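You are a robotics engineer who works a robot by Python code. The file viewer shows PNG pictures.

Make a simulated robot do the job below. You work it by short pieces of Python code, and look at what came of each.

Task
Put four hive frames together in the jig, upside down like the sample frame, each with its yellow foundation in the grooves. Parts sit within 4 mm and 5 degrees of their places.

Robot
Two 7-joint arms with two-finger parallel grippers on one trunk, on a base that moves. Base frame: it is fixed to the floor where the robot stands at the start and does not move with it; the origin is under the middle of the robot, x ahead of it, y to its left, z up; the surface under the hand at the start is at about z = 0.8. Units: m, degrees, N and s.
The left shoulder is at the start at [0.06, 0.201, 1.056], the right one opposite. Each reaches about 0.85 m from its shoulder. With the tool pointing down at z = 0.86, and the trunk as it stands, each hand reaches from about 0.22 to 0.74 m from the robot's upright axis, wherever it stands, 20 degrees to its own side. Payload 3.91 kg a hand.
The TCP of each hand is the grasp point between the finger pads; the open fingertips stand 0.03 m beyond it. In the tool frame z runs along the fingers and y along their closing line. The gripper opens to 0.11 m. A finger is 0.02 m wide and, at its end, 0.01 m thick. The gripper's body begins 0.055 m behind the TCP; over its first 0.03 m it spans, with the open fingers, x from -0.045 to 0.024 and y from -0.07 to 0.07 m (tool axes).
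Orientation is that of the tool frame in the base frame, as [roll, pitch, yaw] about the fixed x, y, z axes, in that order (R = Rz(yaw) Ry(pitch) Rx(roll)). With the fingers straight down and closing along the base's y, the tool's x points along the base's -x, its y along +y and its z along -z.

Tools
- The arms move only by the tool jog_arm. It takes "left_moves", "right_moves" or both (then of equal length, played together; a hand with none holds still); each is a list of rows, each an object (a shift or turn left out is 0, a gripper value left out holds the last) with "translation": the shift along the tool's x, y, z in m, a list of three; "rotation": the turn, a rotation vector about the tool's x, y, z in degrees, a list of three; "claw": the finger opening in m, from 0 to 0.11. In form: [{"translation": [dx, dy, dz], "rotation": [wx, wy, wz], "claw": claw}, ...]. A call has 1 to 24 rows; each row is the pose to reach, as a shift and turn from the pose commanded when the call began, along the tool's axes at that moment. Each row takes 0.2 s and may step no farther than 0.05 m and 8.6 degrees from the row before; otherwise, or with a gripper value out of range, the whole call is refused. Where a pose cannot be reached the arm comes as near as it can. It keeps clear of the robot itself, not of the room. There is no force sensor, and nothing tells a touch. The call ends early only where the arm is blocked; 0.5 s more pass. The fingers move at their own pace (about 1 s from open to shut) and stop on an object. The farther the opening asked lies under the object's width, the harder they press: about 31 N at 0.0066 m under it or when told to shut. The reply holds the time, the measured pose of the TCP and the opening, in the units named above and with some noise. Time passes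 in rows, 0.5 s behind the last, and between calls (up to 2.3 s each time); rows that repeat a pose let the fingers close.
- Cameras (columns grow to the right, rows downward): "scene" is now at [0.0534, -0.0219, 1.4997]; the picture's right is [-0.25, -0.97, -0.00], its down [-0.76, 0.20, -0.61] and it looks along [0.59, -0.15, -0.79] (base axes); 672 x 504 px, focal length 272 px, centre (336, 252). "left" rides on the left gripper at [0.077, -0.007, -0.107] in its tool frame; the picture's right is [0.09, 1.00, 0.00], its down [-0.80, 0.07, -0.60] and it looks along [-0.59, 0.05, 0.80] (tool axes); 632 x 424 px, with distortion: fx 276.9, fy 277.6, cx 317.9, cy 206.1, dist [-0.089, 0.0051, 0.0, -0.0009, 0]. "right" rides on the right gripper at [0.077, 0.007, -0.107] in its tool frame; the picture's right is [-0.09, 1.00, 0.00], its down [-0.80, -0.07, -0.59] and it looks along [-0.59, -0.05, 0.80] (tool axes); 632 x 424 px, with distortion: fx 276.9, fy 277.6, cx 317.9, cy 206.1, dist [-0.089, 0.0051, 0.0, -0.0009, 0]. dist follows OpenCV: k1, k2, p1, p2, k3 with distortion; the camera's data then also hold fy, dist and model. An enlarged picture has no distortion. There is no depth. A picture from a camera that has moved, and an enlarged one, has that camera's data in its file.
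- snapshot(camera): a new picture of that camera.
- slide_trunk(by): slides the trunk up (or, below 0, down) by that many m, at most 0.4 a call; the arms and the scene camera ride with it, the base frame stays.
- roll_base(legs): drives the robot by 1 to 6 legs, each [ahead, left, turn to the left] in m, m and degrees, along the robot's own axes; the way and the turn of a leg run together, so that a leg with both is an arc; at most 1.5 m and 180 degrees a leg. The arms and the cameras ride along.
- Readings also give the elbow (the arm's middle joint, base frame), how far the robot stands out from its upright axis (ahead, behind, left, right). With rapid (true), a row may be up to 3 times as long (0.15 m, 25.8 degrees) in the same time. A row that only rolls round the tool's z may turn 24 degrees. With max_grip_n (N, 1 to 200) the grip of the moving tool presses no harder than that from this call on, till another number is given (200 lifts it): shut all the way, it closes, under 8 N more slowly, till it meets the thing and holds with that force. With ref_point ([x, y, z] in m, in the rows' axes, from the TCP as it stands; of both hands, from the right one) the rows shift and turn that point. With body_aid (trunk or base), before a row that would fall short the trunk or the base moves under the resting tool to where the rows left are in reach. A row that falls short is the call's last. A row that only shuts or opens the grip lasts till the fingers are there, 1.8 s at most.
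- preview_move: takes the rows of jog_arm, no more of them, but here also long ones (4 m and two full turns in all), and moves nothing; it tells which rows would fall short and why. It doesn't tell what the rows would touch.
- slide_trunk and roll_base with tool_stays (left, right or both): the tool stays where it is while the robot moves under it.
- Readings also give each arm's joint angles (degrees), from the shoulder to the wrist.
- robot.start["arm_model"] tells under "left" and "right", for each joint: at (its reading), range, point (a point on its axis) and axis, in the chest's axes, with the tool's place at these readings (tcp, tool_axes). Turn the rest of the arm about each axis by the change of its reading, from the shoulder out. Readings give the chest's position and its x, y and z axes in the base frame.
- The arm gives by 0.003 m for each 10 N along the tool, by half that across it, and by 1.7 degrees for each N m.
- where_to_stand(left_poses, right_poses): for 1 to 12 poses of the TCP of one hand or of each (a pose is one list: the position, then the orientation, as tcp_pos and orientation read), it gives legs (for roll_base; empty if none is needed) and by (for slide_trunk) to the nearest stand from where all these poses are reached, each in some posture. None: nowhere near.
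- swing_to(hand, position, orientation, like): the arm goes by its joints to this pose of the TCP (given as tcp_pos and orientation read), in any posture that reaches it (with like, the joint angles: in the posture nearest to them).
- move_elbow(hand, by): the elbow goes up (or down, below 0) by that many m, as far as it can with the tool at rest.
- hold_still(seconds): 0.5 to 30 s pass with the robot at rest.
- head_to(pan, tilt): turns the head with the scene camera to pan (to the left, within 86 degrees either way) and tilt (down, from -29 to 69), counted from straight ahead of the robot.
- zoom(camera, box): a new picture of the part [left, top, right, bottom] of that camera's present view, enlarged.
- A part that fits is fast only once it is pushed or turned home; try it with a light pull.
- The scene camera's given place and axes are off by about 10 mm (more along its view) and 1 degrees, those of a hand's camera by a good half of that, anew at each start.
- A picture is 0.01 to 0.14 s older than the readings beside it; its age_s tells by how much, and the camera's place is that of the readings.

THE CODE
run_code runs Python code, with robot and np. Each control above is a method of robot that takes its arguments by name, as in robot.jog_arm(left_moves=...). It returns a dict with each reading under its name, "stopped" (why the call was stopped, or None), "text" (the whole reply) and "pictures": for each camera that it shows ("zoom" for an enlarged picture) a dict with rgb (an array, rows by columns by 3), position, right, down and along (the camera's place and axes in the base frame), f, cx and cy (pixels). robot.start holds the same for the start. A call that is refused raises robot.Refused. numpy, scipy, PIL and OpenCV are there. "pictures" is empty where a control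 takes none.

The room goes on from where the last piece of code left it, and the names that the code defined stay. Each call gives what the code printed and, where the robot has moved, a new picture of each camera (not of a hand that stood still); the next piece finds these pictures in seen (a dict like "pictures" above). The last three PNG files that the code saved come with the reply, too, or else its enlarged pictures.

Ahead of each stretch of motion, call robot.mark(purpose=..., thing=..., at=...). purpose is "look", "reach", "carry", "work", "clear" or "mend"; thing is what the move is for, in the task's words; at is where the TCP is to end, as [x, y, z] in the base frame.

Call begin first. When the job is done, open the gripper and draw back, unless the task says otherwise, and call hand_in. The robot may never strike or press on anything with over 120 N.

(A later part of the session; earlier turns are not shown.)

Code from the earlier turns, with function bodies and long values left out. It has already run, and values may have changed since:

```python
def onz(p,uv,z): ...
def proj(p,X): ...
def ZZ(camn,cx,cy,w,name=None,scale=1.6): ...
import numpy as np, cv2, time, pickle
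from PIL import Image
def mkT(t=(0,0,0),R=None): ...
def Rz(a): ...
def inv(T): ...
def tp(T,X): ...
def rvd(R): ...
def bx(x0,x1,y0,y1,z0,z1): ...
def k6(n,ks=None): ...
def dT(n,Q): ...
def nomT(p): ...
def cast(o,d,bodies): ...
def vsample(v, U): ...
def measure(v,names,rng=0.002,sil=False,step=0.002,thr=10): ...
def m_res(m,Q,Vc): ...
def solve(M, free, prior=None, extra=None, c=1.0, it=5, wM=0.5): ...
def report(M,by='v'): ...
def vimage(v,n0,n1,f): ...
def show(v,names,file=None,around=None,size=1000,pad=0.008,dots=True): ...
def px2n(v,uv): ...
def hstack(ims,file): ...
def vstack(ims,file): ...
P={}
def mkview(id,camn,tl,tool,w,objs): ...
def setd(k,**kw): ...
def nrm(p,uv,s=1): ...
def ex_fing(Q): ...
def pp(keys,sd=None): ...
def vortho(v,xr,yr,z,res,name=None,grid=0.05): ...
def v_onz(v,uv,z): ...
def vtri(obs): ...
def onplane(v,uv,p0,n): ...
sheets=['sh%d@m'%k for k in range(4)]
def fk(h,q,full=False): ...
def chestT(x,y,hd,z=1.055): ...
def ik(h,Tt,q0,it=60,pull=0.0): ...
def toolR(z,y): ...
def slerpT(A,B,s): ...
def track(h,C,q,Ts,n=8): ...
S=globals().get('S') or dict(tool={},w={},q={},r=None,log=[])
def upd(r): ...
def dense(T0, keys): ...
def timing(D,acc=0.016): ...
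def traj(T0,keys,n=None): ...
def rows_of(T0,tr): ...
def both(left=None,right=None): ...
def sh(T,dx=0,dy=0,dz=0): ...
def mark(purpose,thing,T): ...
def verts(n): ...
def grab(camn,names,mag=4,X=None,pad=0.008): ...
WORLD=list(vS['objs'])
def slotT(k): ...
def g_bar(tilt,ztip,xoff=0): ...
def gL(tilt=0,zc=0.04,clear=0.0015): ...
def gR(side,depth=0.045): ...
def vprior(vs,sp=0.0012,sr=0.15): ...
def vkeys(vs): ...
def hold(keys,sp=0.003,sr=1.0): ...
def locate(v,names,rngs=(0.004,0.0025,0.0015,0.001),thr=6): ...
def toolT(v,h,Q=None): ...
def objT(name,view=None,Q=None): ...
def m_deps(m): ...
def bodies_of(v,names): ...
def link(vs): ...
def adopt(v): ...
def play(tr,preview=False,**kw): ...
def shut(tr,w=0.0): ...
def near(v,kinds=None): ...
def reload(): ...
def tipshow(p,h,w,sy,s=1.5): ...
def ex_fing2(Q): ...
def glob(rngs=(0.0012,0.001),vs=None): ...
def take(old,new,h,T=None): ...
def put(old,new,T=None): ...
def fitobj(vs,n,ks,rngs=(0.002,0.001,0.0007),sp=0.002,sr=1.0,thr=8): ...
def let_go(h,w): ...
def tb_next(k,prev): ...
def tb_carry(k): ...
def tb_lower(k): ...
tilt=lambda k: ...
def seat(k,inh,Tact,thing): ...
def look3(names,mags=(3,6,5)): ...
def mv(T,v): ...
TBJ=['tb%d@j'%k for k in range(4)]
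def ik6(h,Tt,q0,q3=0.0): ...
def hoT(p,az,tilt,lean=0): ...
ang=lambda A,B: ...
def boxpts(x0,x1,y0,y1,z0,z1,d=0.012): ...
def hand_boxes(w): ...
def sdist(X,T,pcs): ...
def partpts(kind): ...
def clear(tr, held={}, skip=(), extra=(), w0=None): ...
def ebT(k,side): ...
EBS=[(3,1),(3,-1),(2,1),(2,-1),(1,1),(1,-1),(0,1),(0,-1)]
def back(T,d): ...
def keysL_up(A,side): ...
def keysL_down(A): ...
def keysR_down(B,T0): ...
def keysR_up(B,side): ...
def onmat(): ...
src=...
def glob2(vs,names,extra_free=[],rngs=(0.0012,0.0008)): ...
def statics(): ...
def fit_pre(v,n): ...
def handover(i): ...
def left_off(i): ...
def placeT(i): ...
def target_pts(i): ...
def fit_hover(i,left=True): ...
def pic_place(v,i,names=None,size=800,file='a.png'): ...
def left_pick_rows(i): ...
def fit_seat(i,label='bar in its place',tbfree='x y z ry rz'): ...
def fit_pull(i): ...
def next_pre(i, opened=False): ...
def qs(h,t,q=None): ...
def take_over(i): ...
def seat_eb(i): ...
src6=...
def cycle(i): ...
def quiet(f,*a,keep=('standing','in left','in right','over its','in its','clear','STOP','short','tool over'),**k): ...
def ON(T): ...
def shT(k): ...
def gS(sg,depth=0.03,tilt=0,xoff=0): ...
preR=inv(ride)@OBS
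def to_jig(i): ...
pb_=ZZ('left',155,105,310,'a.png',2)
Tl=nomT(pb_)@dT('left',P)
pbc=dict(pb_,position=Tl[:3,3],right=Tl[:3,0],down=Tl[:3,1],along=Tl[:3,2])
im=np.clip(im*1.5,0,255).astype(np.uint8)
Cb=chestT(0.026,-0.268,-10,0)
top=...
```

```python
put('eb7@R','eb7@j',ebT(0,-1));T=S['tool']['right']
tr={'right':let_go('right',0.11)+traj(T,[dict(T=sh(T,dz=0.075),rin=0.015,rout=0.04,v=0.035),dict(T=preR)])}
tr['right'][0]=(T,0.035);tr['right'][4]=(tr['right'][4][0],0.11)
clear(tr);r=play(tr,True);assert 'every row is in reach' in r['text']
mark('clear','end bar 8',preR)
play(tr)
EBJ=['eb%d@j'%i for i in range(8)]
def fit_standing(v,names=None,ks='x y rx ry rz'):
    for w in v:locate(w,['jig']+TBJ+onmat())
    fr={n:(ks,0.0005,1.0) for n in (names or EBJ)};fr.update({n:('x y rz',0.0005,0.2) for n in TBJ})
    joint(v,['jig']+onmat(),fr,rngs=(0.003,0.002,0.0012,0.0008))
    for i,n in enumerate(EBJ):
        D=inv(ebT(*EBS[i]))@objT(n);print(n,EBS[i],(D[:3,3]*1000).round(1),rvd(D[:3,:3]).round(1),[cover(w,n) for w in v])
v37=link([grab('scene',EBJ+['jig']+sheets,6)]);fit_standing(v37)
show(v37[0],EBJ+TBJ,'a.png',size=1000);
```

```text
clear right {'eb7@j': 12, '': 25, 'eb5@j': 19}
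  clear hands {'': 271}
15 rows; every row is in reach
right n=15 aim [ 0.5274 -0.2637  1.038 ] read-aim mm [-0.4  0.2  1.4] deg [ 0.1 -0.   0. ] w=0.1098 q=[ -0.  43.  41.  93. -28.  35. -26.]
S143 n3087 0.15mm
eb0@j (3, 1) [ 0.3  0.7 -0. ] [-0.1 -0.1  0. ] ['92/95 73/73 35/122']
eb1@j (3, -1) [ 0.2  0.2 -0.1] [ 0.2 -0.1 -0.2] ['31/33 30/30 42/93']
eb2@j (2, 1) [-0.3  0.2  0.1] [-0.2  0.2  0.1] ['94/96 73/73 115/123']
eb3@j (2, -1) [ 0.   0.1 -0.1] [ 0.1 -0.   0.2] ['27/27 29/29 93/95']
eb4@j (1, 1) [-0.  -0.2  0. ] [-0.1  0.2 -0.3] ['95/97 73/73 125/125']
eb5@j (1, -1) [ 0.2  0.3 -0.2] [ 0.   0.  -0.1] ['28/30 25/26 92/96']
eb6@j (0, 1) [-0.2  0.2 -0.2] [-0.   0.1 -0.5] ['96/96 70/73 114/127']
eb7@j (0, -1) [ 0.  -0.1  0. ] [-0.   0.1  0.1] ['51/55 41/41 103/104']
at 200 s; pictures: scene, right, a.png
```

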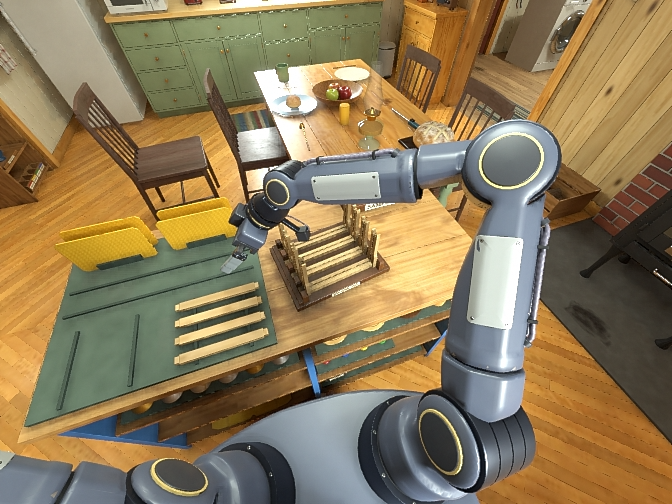

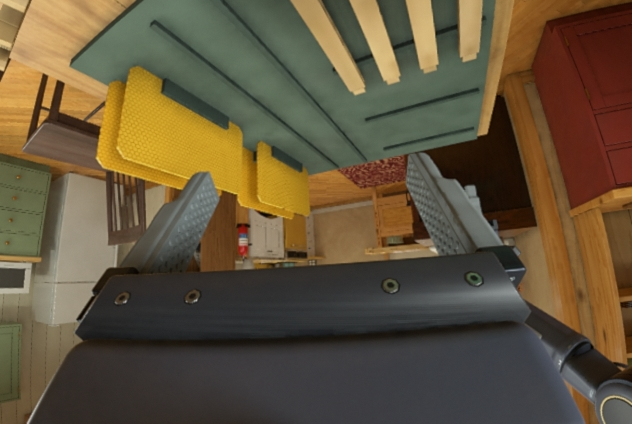

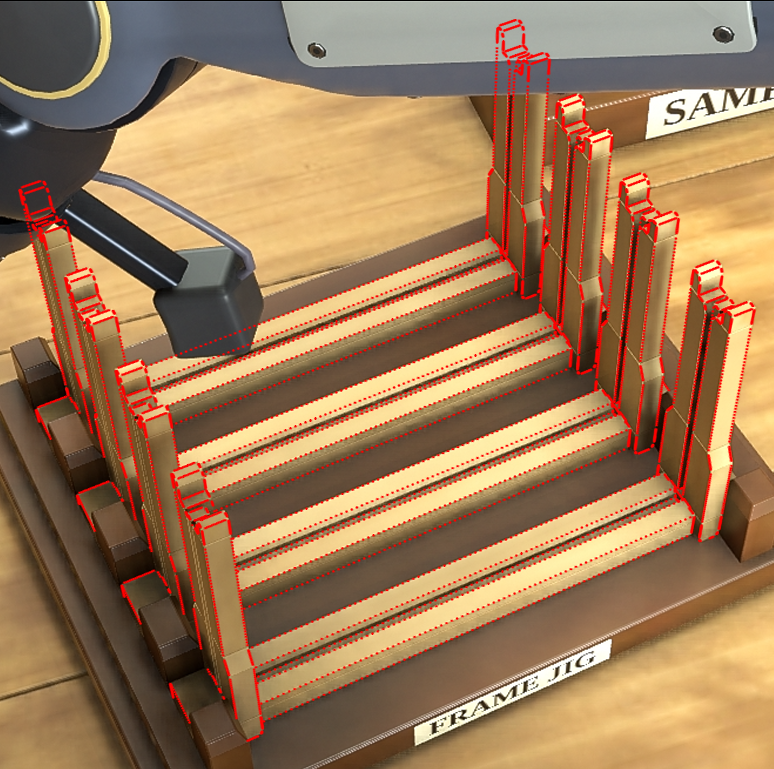

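```python
vr=link([grab('right',sheets+onmat(),4.5)])[0];locate(vr,onmat()+sheets)
sd=joint([vr,v37[0]],['jig']+TBJ+onmat(),{n:('x y rx ry rz',0.001,1.0) for n in sheets})
for n in sheets:T=objT(n);print(n,T[:3,3].round(4),rvd(T[:3,:3]@Rz(95)).round(2),[cover(w,n) for w in(vr,v37[0])])
robot.mark(purpose='reach',thing='foundation sheet 1 (stand for the sheets)',at=[0.789,-0.153,1.015])
r=robot.slide_trunk(by=0.08);print(r['stopped'],r['trunk travel left (down, up)'],r['left_tcp_pos'],r['right_tcp_pos'])
assert r['left_tcp_pos'][2]>1.005
d=Rz(10)[:2,:2]@np.array([0.055-0.0275,-0.07+0.2695]);leg=Rz(30)[:2,:2]@d/(np.sin(np.radians(30))/np.radians(30));print(leg)
r=robot.roll_base(legs=[[float(leg[0]),float(leg[1]),-60]]);print(r['text'])
r=robot.head_to(pan=42,tilt=55);upd(r)
```

```text
R144 n773 0.08mm | S143 n2155 0.14mm
sh0@m [ 0.7866 -0.1537  0.8105] [ 0.01 -0.06  0.04] ['56/64 10/23 99/104', '67/78 25/39 44/45']
sh1@m [ 0.8336 -0.1577  0.8105] [ 0.05 -0.06  0.07] ['2/2 20/20 95/95', '39/42 24/26 58/58']
sh2@m [0.8084 0.096  0.8105] [ 0.01 -0.03  0.1 ] ['63/71 26/39 105/111', '65/71 26/39 76/104']
sh3@m [0.8557 0.092  0.8105] [ 0.08 -0.15  0.03] ['31/31 26/26 49/51', '34/35 26/26 77/95']
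None [-0.58, 0.01] [0.4654, 0.3231, 1.015] [0.5268, -0.2631, 1.1167]
[-0.11222806  0.17854983]
time_s: 204.4
left_tcp_pos: [0.7869, -0.1554, 1.0153]
left_orientation: [179.9, 0.2, 85.0]
left_width: 0.03
left_joint angles: [48.6, 31.4, -13.0, 68.8, -3.6, 63.0, -82.6]
left_elbow: [0.5121, -0.0954, 1.3625]
right_tcp_pos: [0.3102, -0.5008, 1.1179]
right_orientation: [-179.8, 40.1, -177.1]
right_width: 0.1098
right_joint angles: [0.3, 43.5, 42.0, 93.2, -29.7, 34.9, -25.0]
right_elbow: [-0.1147, -0.4446, 1.3664]
trunk travel left (down, up): [-0.581, 0.009]
robot x, y, heading: [0.0535, -0.0713, -69.8]
stands out: [0.562, 0.287, 0.721, 0.359]
chest position: [0.0549, -0.0727, 1.1356]
chest axes: [[0.3402, -0.9403, -0.0019], [0.9403, 0.3402, -0.0011], [0.0017, -0.0014, 1.0]]
head pan, tilt: [-14.6, 52.1]
at 206 s; pictures: scene, right, left, 1306_zoom.png, 1307_zoom.png, 1308_zoom.png
```

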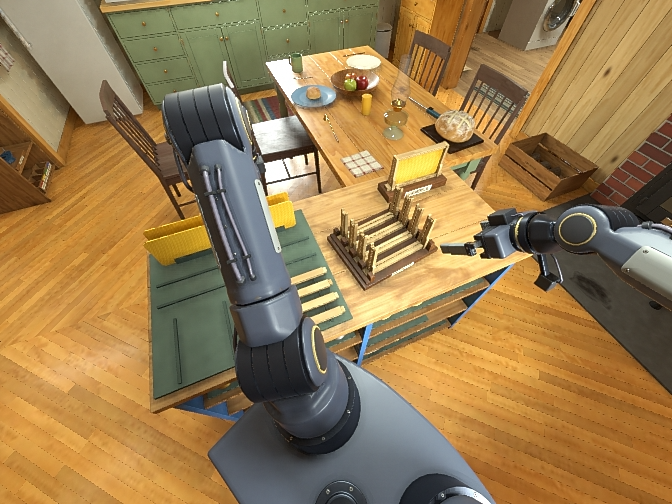

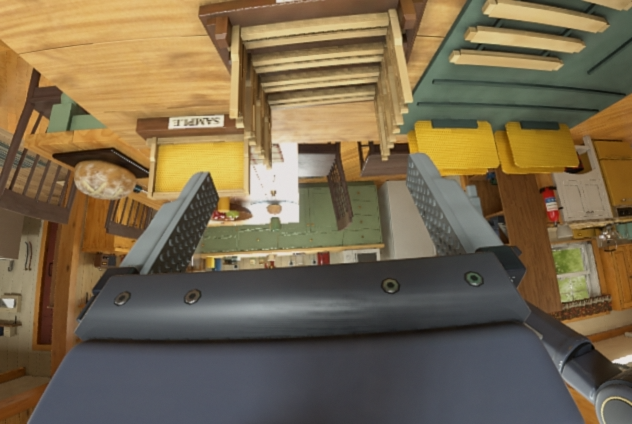

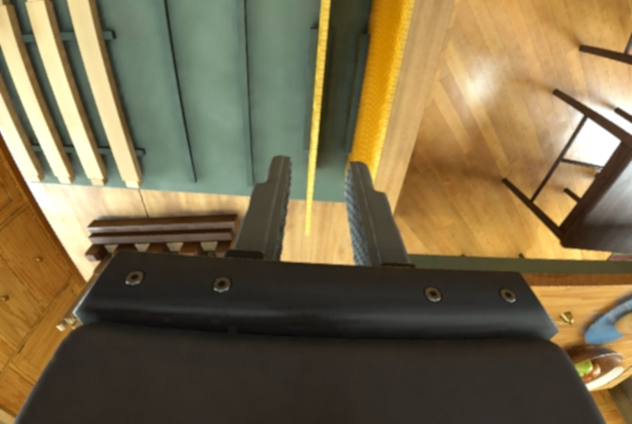

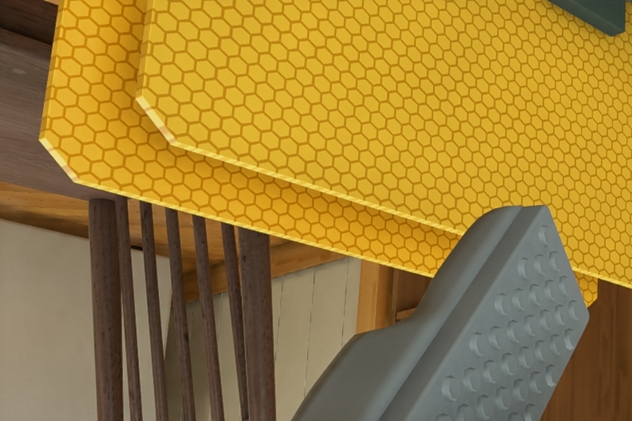

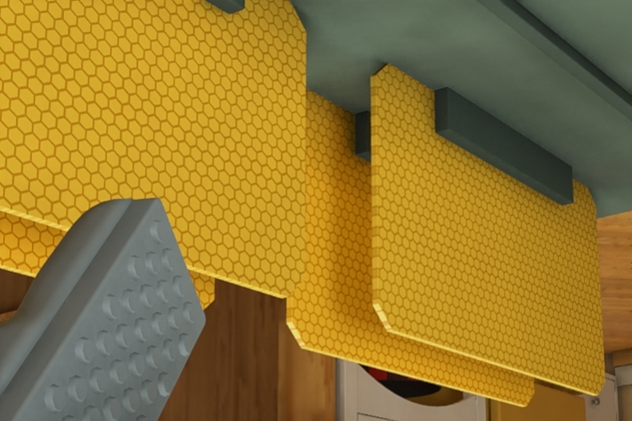

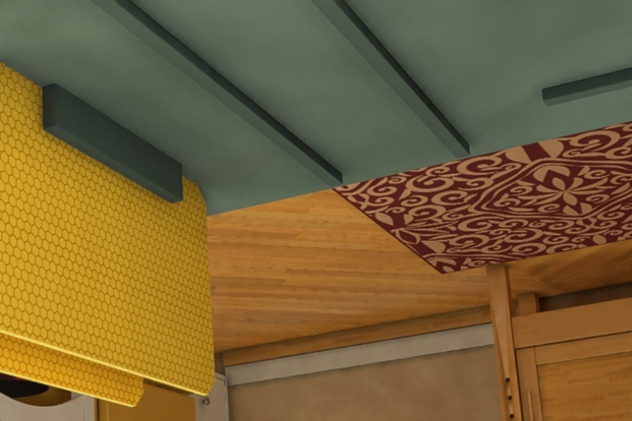

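```python
src=src.replace("        if sil: g=np.where(onmat","""        if kind=='sh':
            gr=gaussian_filter1d(C[...,2]/(C[...,0]+15),2.0,axis=1,order=1)*7;g=np.where((gr>0.04)&(e['other']!='sh')[:,None],np.linalg.norm(G,axis=2)/1.7,0)
        if sil: g=np.where(onmat""");reload();exec(src6)
for h in('left','right'):rebase(h)
def stat3(): return ['jig']+[n for n in WORLD if n.endswith('@m') or n.endswith('@j')]
v38=link([grab('left',['sh0@m','sh1@m','jig']+onmat(),3),grab('right',EBJ+['jig','sh0@m','sh1@m','bb2@m','bb3@m'],4.5),grab('scene',EBJ+['jig']+onmat(),6)])
for w in v38:report(locate(w,[n for n in stat3() if n[:2]!='sh']))
keys=vkeys(v38)+['sh.T','sh.W','sh.H','sh.c','sh.c2']+k6('sh0@m','x y rx ry rz')+k6('sh1@m','x y rx ry rz')
pr={**vprior(v38+[vr]),**hold(keys[18:],0.0007,0.3)}
for rng in(0.0015,0.001,0.0007):
    M=sum([measure(w,stat3(),rng,thr=6) for w in v38],[])+measure(vr,sheets+onmat(),rng,thr=6);sd=solve(M,keys+vkeys([vr]),pr,c=0.5,it=3,wM=0.4)
report(M);pp(keys[18:],sd)
for w in v38[:2]:adopt(w);rebase(w['cam'])
hstack([show(v38[0],['sh0@m','sh1@m'],size=1000,around=tp(objT('sh0@m'),bx(-0.07,0.105,-0.03,0.055,0.06,0.125))),show(v38[1],EBJ+TBJ,size=1000)],'a.png')
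```

```text
L145 n572 0.10mm
R146 n2789 0.13mm
S147 n2960 0.16mm
L145 n834 0.10mm | R146 n3874 0.13mm | S147 n3953 0.15mm | R144 n523 0.05mm
sh.T=2.67(0.36), sh.W=205.50(0.44), sh.H=124.05(0.28), sh.c=9.46(0.31), sh.c2=9.37(0.48), sh0@m.x=786.64(0.31), sh0@m.y=-153.81(0.28), sh0@m.rx=-0.04(0.18), sh0@m.ry=0.13(0.19), sh0@m.rz=0.04(0.15), sh1@m.x=833.70(0.36), sh1@m.y=-157.79(0.33), sh1@m.rx=0.05(0.17), sh1@m.ry=0.04(0.18), sh1@m.rz=0.09(0.15)
  left seen off aim mm [-0.2 -0.8  0.7] deg [-0.09  0.08 -0.03]; off cmd mm [-0.  -0.2  0.1] deg [-0.02  0.02 -0.01]
  right seen off aim mm [ 1.4 -0.4 -0.6] deg [-0.09 -0.02 -0.14]; off cmd mm [ 0.3 -0.1 -0.1] deg [-0.02 -0.   -0.03]
at 206 s; pictures: a.png
```

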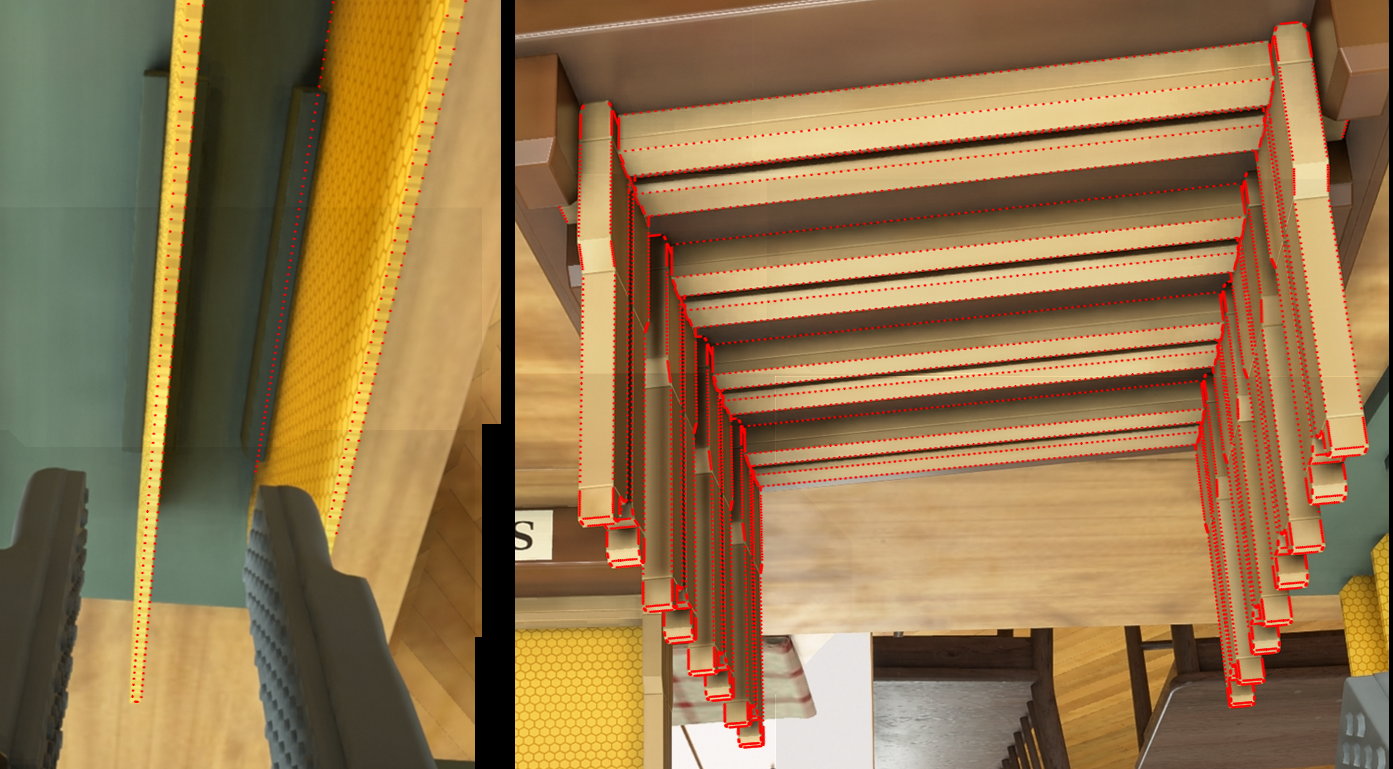

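```python
GS=gS(1);SHS=[(0,3),(1,2),(2,1),(3,0)]
def frame_ends(k): return ['eb%d@j'%i for i,(kk,s) in enumerate(EBS) if kk==k]
def entryT(k):
    # the sheet's seat, centred and turned to the grooves' mouths
    Tt=objT('tb%d@j'%k);a,b=[tp(objT(n),[0.003,0,0.128])[0] for n in frame_ends(k)];L=tp(inv(Tt),[a,b]);c=L.mean(0)
    return Tt@mkT([c[0],c[1],P['tb.H']-P['tb.gd']],Rz(np.degrees(np.arctan2(L[0,1]-L[1,1],L[0,0]-L[1,0]))))
def sh_keys(T,B):
    up=sh(B,dz=0.158);M_=slerpT(T,up,0.2);M_[2,3]=up[2,3]+0.004
    return [dict(T=sh(T,dz=0.055),r=0.025,v=0.03),dict(T=M_,r=0.06),dict(T=up,rin=0.04,rout=0.012),dict(T=sh(B,dz=0.1215),v=0.018)]
def look_sheet(k,n,left=True):
    E=frame_ends(k)+['tb%d@j'%k]
    return link([grab('left',[n]+E+['jig'],3),grab('right',[n]+EBJ+['jig'],4.5),grab('scene',[n]+E+['jig'],6)])
def fit_sheet(v,k,n,sp=0.001,sr=0.4):
    E=frame_ends(k);st_=[a for a in stat3() if a not in E and a[:2]!='sh']
    for w in v:locate(w,st_+E)
    fr={n:('x y z rx ry rz',sp,sr)};fr.update({e:('x y rx ry',0.0003,0.5) for e in E})
    sd=joint(v,st_,fr,rngs=(0.0025,0.0015,0.001,0.0008));print([cover(w,n) for w in v],[[cover(w,e) for w in v[:2]] for e in E]);return sd
def sh_carry(j):
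    i,k=SHS[j];A=objT('sh%d@m'%i)@GS;n='sh%d@h'%i
    mark('reach','foundation sheet %d'%(j+1),A)
    play({'left':shut(traj(S['tool']['left'],[dict(T=sh(A,dz=0.036),r=0.005,v=0.025),dict(T=A,v=0.018)]))})
    assert 0.0005<S['w']['left']<0.005
    take('sh%d@m'%i,n,'left',inv(GS));B=entryT(k)@GS
    tr=both(left=sh_keys(S['tool']['left'],B));clear(tr,{'left':('sh',inv(GS))},dmin=5);r=play(tr,True);assert 'every row is in reach' in r['text']
    mark('carry','foundation sheet %d'%(j+1),B);play(tr)
    v=look_sheet(k,n);sd=fit_sheet(v,k,n);adopt(v[0]);rel(inv(GS),objT(n),'sheet in hand');pp(k6(n),sd);rel(entryT(k),objT(n,v[0]),'sheet over its place');return v
v39=sh_carry(0)
def pic_sheet(v,k,n,size=800):
    E=frame_ends(k);X=np.vstack([verts(n)]+[verts(e) for e in E])
    hstack([show(v[0],[n]+E,around=np.vstack([verts(E[0]),tp(shT(k),bx(0.0,0.11,-0.03,0.03,0.12,0.15))]),size=size*0.8),show(v[1],[n]+E,around=X,size=size)],'a.png')
pic_sheet(v39,3,'sh0@h',1000)
```

```text
left n=6 aim [ 0.7869 -0.1537  0.9345] read-aim mm [-0.9  1.   0.6] deg [-0.2  0.1  0.1] w=0.0024 q=[ 51.  39. -12.  71.  -3.  53. -84.]
  clear left {'mat': 10, '': 26, 'eb0@j': 7}
  clear hands {'': 181}
14 rows; every row is in reach
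left n=14 aim [ 0.6372 -0.4795  1.0749] read-aim mm [-0.6  0.7 -1.7] deg [ 0.1 -0.1 -0.2] w=0.0022 q=[ 11.  43. -10.  55. -13.  76. -33.]
L148 n1593 0.13mm | R149 n2764 0.13mm | S150 n3061 0.17mm
['9/18 4/8 0/0', '56/70 21/29 60/71', '60/104 9/21 12/40'] [[None, '72/73 58/58 77/79'], ['0/0 0/0 0/0', '67/73 57/58 80/82']]
  left seen off aim mm [-1.2 -0.6  0.2] deg [-0.04 -0.15 -0.27]; off cmd mm [-0.  -0.2  0.1] deg [-0.   -0.04 -0.08]
sheet in hand mm [ 0.1 -0.3 -0.2] deg [-0.17  0.26 -0.1 ]
sh0@h.x=-0.10(0.35), sh0@h.y=-0.26(0.41), sh0@h.z=124.26(0.30), sh0@h.rx=0.17(0.19), sh0@h.ry=0.26(0.18), sh0@h.rz=0.10(0.18)
sheet over its place mm [  0.5  -1.6 121.5] deg [-0.03  0.21 -0.32]
at 211 s; pictures: scene, left, a.png
```

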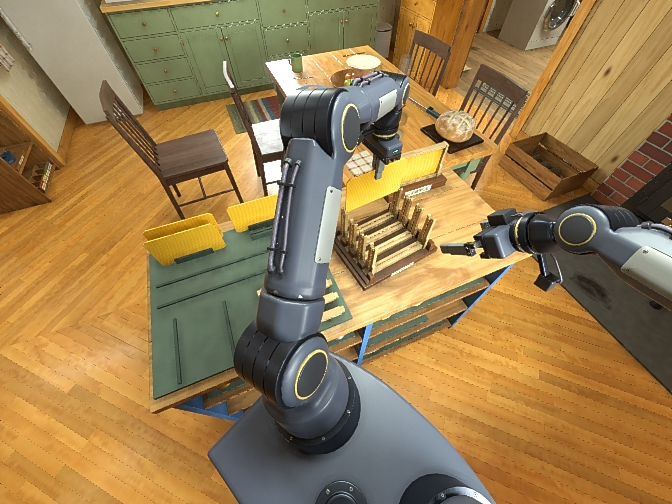

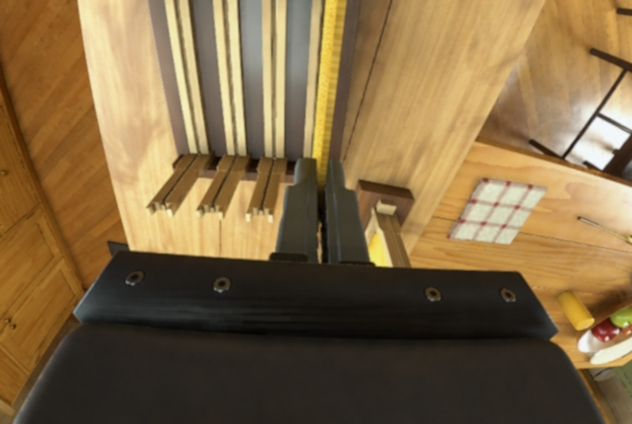

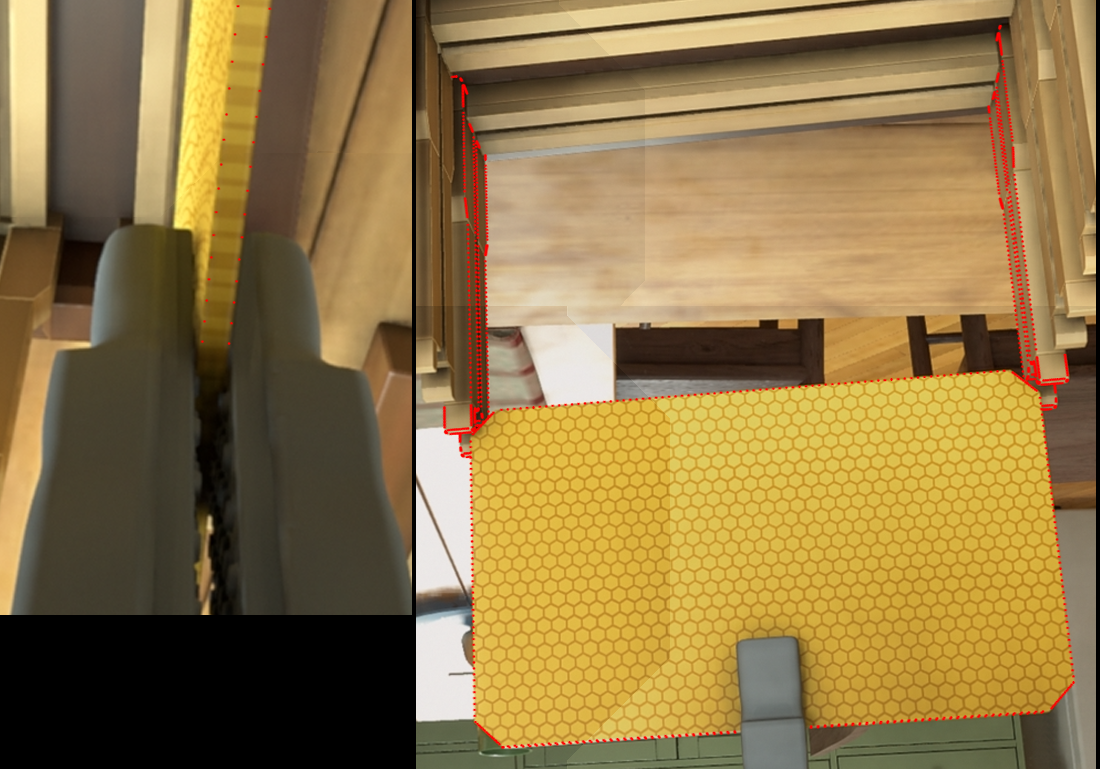

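```python
k=3;n='sh0@h';B=entryT(k)@inv(objT(n))
mark('carry','foundation sheet 1',B)
play(both(left=[dict(T=sh(B,dz=0.119),r=0.001,v=0.003),dict(T=sh(B,dz=0.105),r=0.004,v=0.007),dict(T=sh(B,dz=0.09),v=0.012)]))
def sheet_state(v,k,n):
    Tt=objT('tb%d@j'%k);W=objT(n,v[0]);rel(shT(k),W,'sheet to its seat')
    for e,s in zip(frame_ends(k),(1,-1)):
        zb=(inv(Tt)@W)[2,3];pts=tp(inv(objT(e))@W,[[s*P['sh.W']/2,0,0.0095],[s*P['sh.W']/2,0,min(0.114,0.13-zb)]]);D=inv(ebT(k,s))@objT(e)
        print('  ',e,'sheet edge in the bar (depth x, side y) mm',(pts[:,:2]*1000).round(1).tolist(),'bar',(D[:3,3]*1000).round(1),rvd(D[:3,:3]).round(1))
v40=look_sheet(k,n);fit_sheet(v40,k,n,0.0005,0.3);sheet_state(v40,k,n);print((toolT(v40[0],'left')[:3,3]-S['tool']['left'][:3,3])*1000)
def pic_ends(v,k,n,zs,size=600,dots=True):
    E=frame_ends(k)
    hstack([show(w,[n]+E,around=tp(objT('tb%d@j'%k),bx(s*0.08,s*0.115,-0.016,0.016,*zs)),size=size,pad=0.002,dots=dots) for w in v[1:] for s in(1,-1)],'a.png')
pic_ends(v40,k,n,(0.09,0.15),dots=False)
```

```text
left n=5 aim [ 0.6374 -0.4791  1.0436] read-aim mm [-0.4  1.2 -0.1] deg [0.3 0.1 0.2] w=0.0022 q=[ 12.  44. -10.  58. -12.  72. -32.]
L151 n1514 0.13mm | R152 n2735 0.13mm | S153 n2989 0.17mm
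['9/18 4/8 0/0', '51/62 21/29 52/63', '41/87 4/21 9/33'] [[None, '72/73 58/58 58/60'], ['0/0 0/0 0/0', '71/75 57/58 59/59']]
sheet to its seat mm [-0.4 -0.8 90.3] deg [-0.12  0.28 -0.02]
   eb0@j sheet edge in the bar (depth x, side y) mm [[2.9, 0.2], [2.8, 0.2]] bar [ 0.   0.8 -0. ] [0.1 0.  0. ]
   eb1@j sheet edge in the bar (depth x, side y) mm [[2.0, -1.1], [2.2, -1.0]] bar [ 0.4  0.2 -0.1] [-0.  -0.1 -0.2]
[-0.37282504  0.004479    0.31735308]
at 213 s; pictures: scene, left, a.png
```

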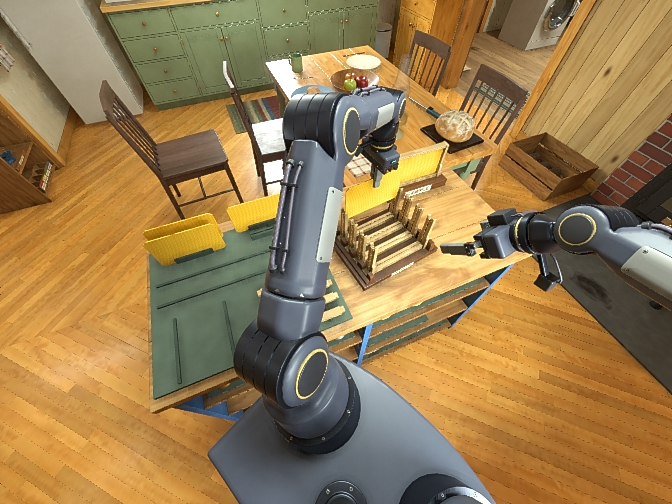

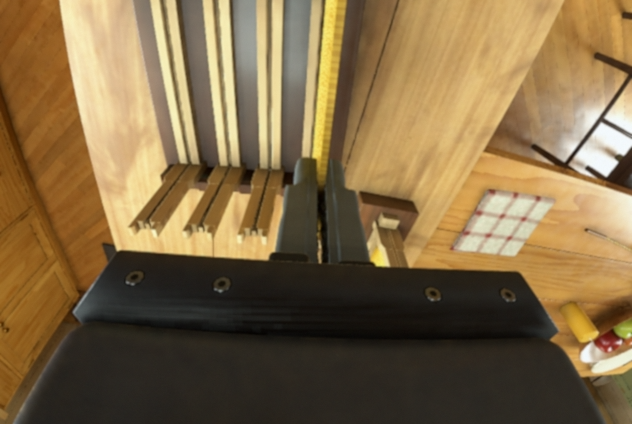

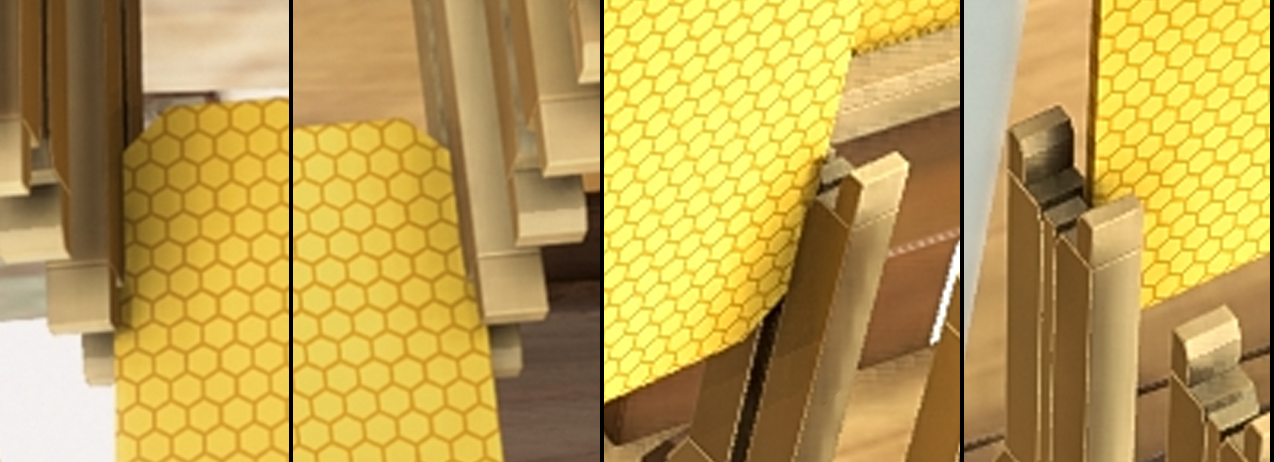

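```python
def seatT(k): return slerpT(entryT(k),shT(k),0.5)
B=seatT(k)@inv(objT(n))
mark('carry','foundation sheet 1',B)
play(both(left=[dict(T=sh(B,dz=0.014),r=0.005,v=0.02),dict(T=sh(B,dz=-0.001),v=0.007)]),tol=8)
v41=look_sheet(k,n);fit_sheet(v41,k,n,0.001,0.3);sheet_state(v41,k,n);print((toolT(v41[0],'left')[:3,3]-S['tool']['left'][:3,3])*1000)
E=frame_ends(k);hstack([show(w,[n]+E+['tb3@j'],size=800) for w in v41[1:]],'a.png')
```

```text
left n=7 aim [ 0.6376 -0.4789  0.9526] read-aim mm [-0.2  1.1  1.6] deg [0.1 0.1 0.1] w=0.0022 q=[ 15.  51. -10.  62. -12.  61. -32.]
L154 n1125 0.09mm | R155 n2500 0.13mm | S156 n2662 0.17mm
['9/18 4/8 0/0', '14/36 4/16 10/36', '16/30 4/8 3/5'] [[None, '40/41 29/29 69/78'], ['0/0 0/0 0/0', '37/38 29/29 75/77']]
sheet to its seat mm [-0.1 -0.   0.3] deg [-0.09  0.06  0.04]
   eb0@j sheet edge in the bar (depth x, side y) mm [[2.6, -0.7], [2.5, -0.5]] bar [ 0.1  0.7 -0. ] [0.2 0.  0. ]
   eb1@j sheet edge in the bar (depth x, side y) mm [[2.1, -0.3], [2.2, 0.0]] bar [ 0.4  0.2 -0.1] [ 0.1  0.  -0.2]
[0.0720389  0.02652005 1.22191281]
at 215 s; pictures: scene, left, a.png
```

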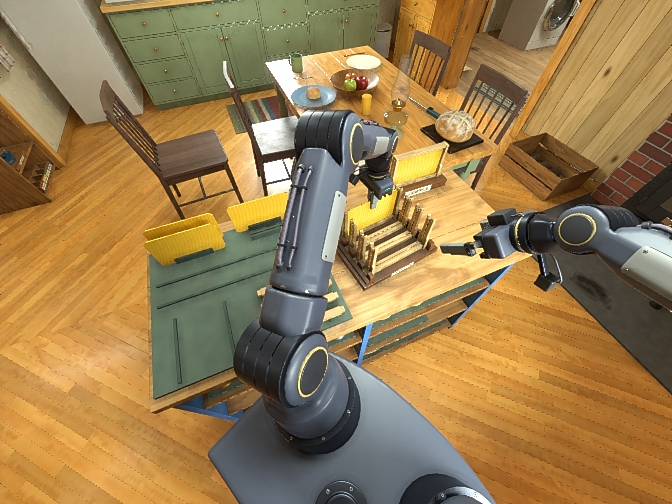

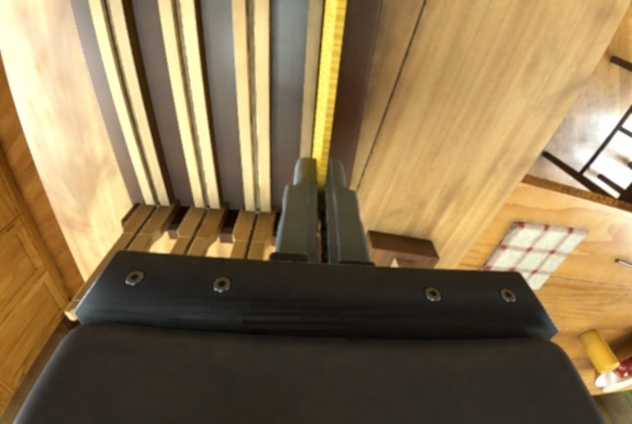

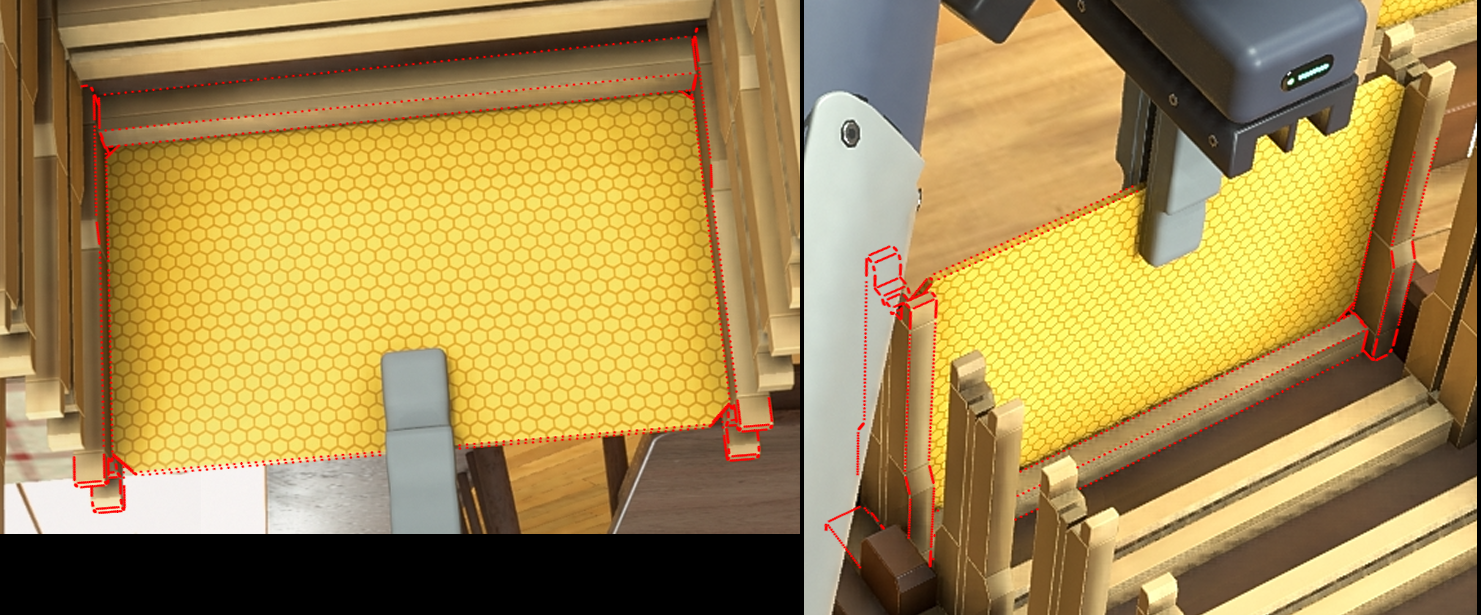

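```python
def sh_next(j):
    ip,kp=SHS[j-1];put('sh%d@h'%ip,'sh%d@j'%ip,objT('sh%d@h'%ip,LAST[0]));i,k=SHS[j];T=S['tool']['left'];A=objT('sh%d@m'%i)@GS
    tr={'left':let_go('left',0.03)+traj(T,[dict(T=sh(T,dz=0.07),rin=0.025,rout=0.04,v=0.035),dict(T=sh(A,dz=0.085),rin=0.05,rout=0.015),dict(T=sh(A,dz=0.055),v=0.025)])}
    clear(tr);r=play(tr,True);assert 'every row is in reach' in r['text']
    mark('reach','foundation sheet %d'%(j+1),A);play(tr)
    n='sh%d@m'%i;rest=[a for a in WORLD if a[:2]=='sh' and a.endswith('@m')]
    v=link([grab('left',rest+['jig']+onmat(),3),grab('right',rest+['bb2@m','bb3@m']+EBJ,4.5)])
    for w in v:locate(w,stat3())
    joint(v,stat3(),{n:('x y rx rz',0.0004,0.2)});adopt(v[0]);print([cover(w,n) for w in v]);rel(objT(n)@GS,S['tool']['left'],'hand over sheet')
    return v
LAST=v41
v42=sh_next(1);v43=sh_carry(1);sheet_state(v43,2,'sh1@h');pic_sheet(v43,2,'sh1@h',800)
```

```text
clear left {'sh0@j': 13, '': 30, 'sh1@m': 24}
  clear hands {'': 162}
14 rows; every row is in reach
left n=14 aim [ 0.8338 -0.1579  0.9895] read-aim mm [-1.   1.5 -2.2] deg [-0.1  0.3  0.5] w=0.0300 q=[ 54.  41.  -8.  54.  -5.  68. -82.]
L157 n450 0.11mm | R158 n3008 0.12mm
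  left seen off aim mm [-0.3 -0.1 -0.9] deg [0.   0.18 0.32]; off cmd mm [ 0.1 -0.2 -0.3] deg [0.03 0.09 0.25]
['10/20 13/26 12/23', '30/71 8/33 21/42']
hand over sheet mm [  0.   -0.6 -54.1] deg [ 0.18 -0.04 -0.42]
left n=5 aim [ 0.834  -0.158   0.9345] read-aim mm [ 0.4  1.5 -0.5] deg [ 0.3 -0.1  0.1] w=0.0025 q=[ 55.  46.  -8.  55.  -6.  62. -83.]
  clear left {'mat': 10, '': 26, 'eb2@j': 7}
  clear hands {'': 144}
15 rows; every row is in reach
left n=15 aim [ 0.5851 -0.4817  1.0749] read-aim mm [-0.   0.8  0.3] deg [0.3 0.2 0. ] w=0.0024 q=[  8.  39.  -6.  65. -16.  73. -25.]
L159 n1259 0.12mm | R160 n2449 0.13mm | S161 n2784 0.17mm
['9/18 4/8 0/0', '49/71 8/29 50/71', '28/104 4/21 14/37'] [[None, '74/74 58/58 79/79'], ['0/0 0/0 0/0', '73/74 58/58 84/84']]
  left seen off aim mm [-1.  -0.4  1. ] deg [ 0.06  0.2  -0.05]; off cmd mm [-0.7 -0.3  0.6] deg [ 0.05  0.12 -0.01]
sheet in hand mm [ 0.9 -0.2 -0. ] deg [-0.13 -0.11 -0.03]
sh1@h.x=-0.92(0.33), sh1@h.y=-0.16(0.49), sh1@h.z=124.06(0.29), sh1@h.rx=0.13(0.24), sh1@h.ry=-0.11(0.18), sh1@h.rz=0.03(0.18)
sheet over its place mm [  1.1  -1.7 122.5] deg [-0.33 -0.04 -0.05]
sheet to its seat mm [  1.   -2.  122.5] deg [-0.33 -0.04 -0.25]
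   eb2@j sheet edge in the bar (depth x, side y) mm [[1.4, 1.7], [1.4, 1.8]] bar [-0.2  0.2  0.1] [-0.2  0.2  0.1]
   eb3@j sheet edge in the bar (depth x, side y) mm [[3.6, -1.5], [3.6, -1.6]] bar [ 0.1  0.1 -0.1] [ 0.  -0.   0.2]
at 224 s; pictures: scene, left, a.png
```

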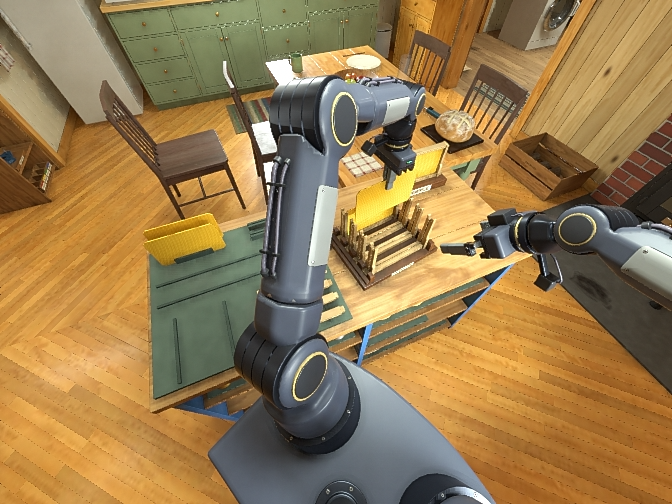

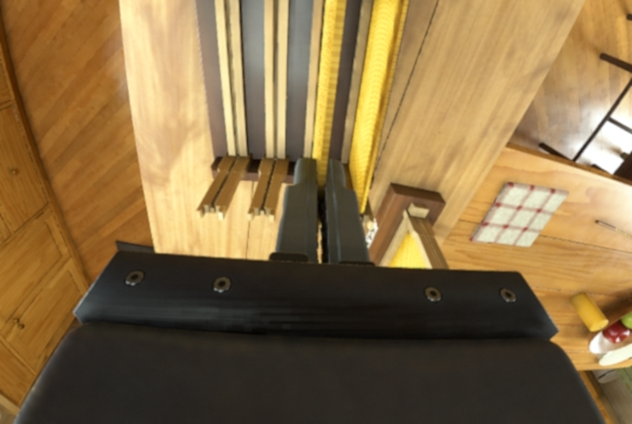

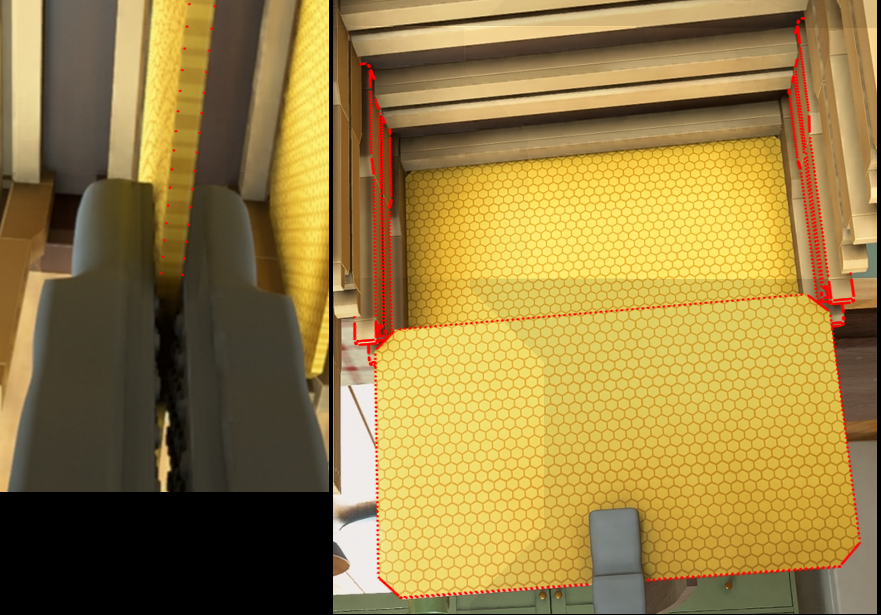

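```python
def sh_seat(j):
    i,k=SHS[j];n='sh%d@h'%i;B=entryT(k)@inv(objT(n));B2=seatT(k)@inv(objT(n))
    mark('carry','foundation sheet %d'%(j+1),B2)
    play(both(left=[dict(T=sh(B,dz=0.119),r=0.001,v=0.003),dict(T=sh(B,dz=0.105),r=0.004,v=0.007),dict(T=sh(B2,dz=0.014),r=0.005,v=0.02),dict(T=sh(B2,dz=-0.001),v=0.007)]),tol=8)
    v=look_sheet(k,n);fit_sheet(v,k,n,0.001,0.3);sheet_state(v,k,n);print('tool over aim',((toolT(v[0],'left')[:3,3]-S['tool']['left'][:3,3])*1000).round(1))
    E=frame_ends(k);hstack([show(w,[n]+E+['tb%d@j'%k],size=700) for w in v[1:]],'a.png')
    D=inv(shT(k))@objT(n,v[0]);assert abs(D[2,3])<0.0015 and np.abs(D[:2,3]).max()<0.0015
    return v
LAST=v44=sh_seat(1)
```

```text
left n=10 aim [ 0.5852 -0.481   0.9524] read-aim mm [-0.5  1.2  1.7] deg [ 0.2 -0.1 -0. ] w=0.0024 q=[ 11.  48.  -7.  71. -17.  57. -24.]
L162 n844 0.09mm | R163 n2029 0.15mm | S164 n2238 0.19mm
['9/18 4/8 0/0', '7/35 0/16 9/37', '3/34 14/21 17/17'] [[None, '37/42 29/29 79/79'], ['0/0 0/0 0/0', '39/41 29/29 79/80']]
sheet to its seat mm [0.1 1.1 0.4] deg [ 0.04  0.06 -0.1 ]
   eb2@j sheet edge in the bar (depth x, side y) mm [[2.4, -1.0], [1.9, -1.0]] bar [0.  0.1 0.1] [-0.   0.2  0.1]
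   eb3@j sheet edge in the bar (depth x, side y) mm [[2.5, 0.9], [2.7, 0.2]] bar [ 0.2  0.2 -0.1] [-0.4 -0.   0.2]
tool over aim [ 1.  -0.   1.5]
at 226 s; pictures: scene, left, a.png
```

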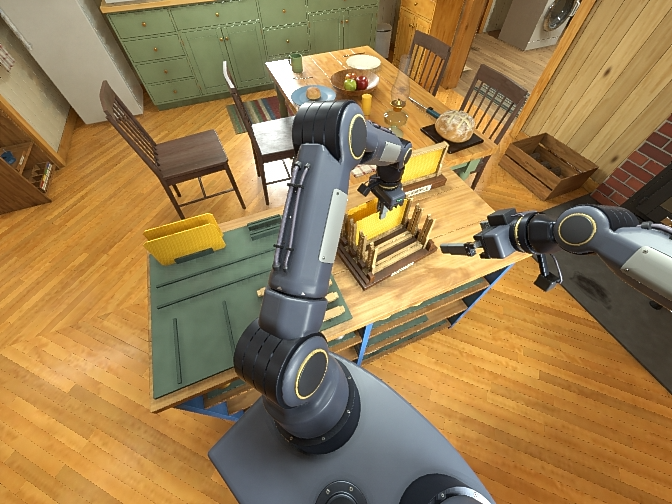

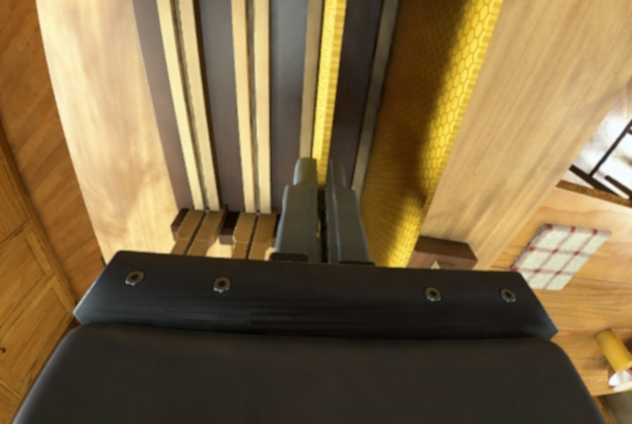

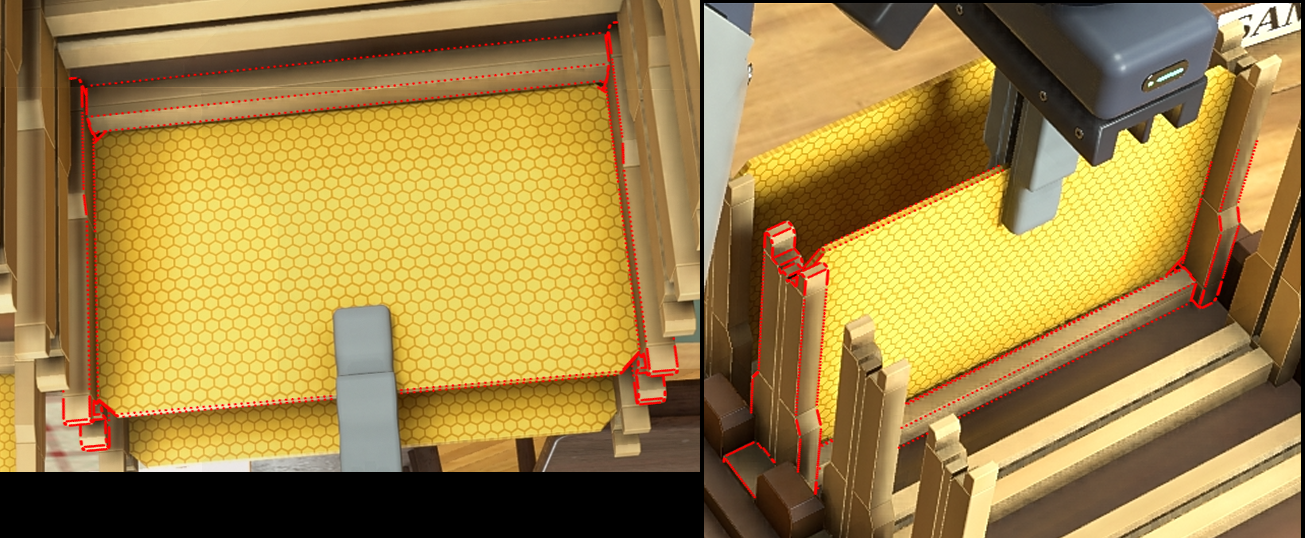

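```python
v45=quiet(sh_next,2,keep=('hand over','clear','short'));v46=sh_carry(2);sheet_state(v46,1,'sh2@h');pic_sheet(v46,1,'sh2@h',700)
```

```text
clear left {'sh1@j': 12, '': 30, 'sh2@m': 24}
  clear hands {'': 123}
hand over sheet mm [  0.7  -0.2 -54.7] deg [-0.02  0.07 -0.21]
left n=5 aim [0.8085 0.0959 0.9345] read-aim mm [-0.5  0.9  1.1] deg [0.2 0.1 0.1] w=0.0024 q=[  81.   41.  -10.   60.    6.   60. -114.]
  clear left {'mat': 9, '': 25, 'eb4@j': 6}
  clear hands {'': 106}
20 rows; every row is in reach
left n=20 aim [ 0.5343 -0.4843  1.0749] read-aim mm [-0.4 -0.2 -2.3] deg [ 0.1 -0.2  0.1] w=0.0023 q=[  9.  36.   5.  73. -25.  71. -14.]
L167 n1073 0.14mm | R168 n1859 0.14mm | S169 n2367 0.18mm
['9/18 4/8 0/0', '48/69 8/29 38/71', '0/104 2/21 10/33'] [[None, '74/74 58/58 75/76'], ['0/0 0/0 0/0', '72/72 58/58 80/84']]
  left seen off aim mm [-0.5 -0.5 -0.2] deg [ 0.09 -0.16 -0.03]; off cmd mm [-0.4 -0.4 -0.1] deg [ 0.08 -0.13 -0.02]
sheet in hand mm [ 0.8 -0.  -0.7] deg [-0.08  0.1  -0.05]
sh2@h.x=-0.79(0.32), sh2@h.y=-0.03(0.48), sh2@h.z=124.71(0.30), sh2@h.rx=0.08(0.24), sh2@h.ry=0.10(0.18), sh2@h.rz=0.05(0.19)
sheet over its place mm [  1.1  -0.2 120.6] deg [ 0.09  0.18 -0.04]
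sheet to its seat mm [ 9.000e-01 -1.000e-01  1.206e+02] deg [ 0.09  0.18 -0.15]
   eb4@j sheet edge in the bar (depth x, side y) mm [[1.1, 0.2], [1.2, 0.2]] bar [ 0.2 -0.2  0. ] [-0.1  0.2 -0.3]
   eb5@j sheet edge in the bar (depth x, side y) mm [[3.5, -0.1], [3.4, -0.1]] bar [ 0.2  0.3 -0.2] [-0.  -0.  -0.1]
at 237 s; pictures: scene, left, a.png
```

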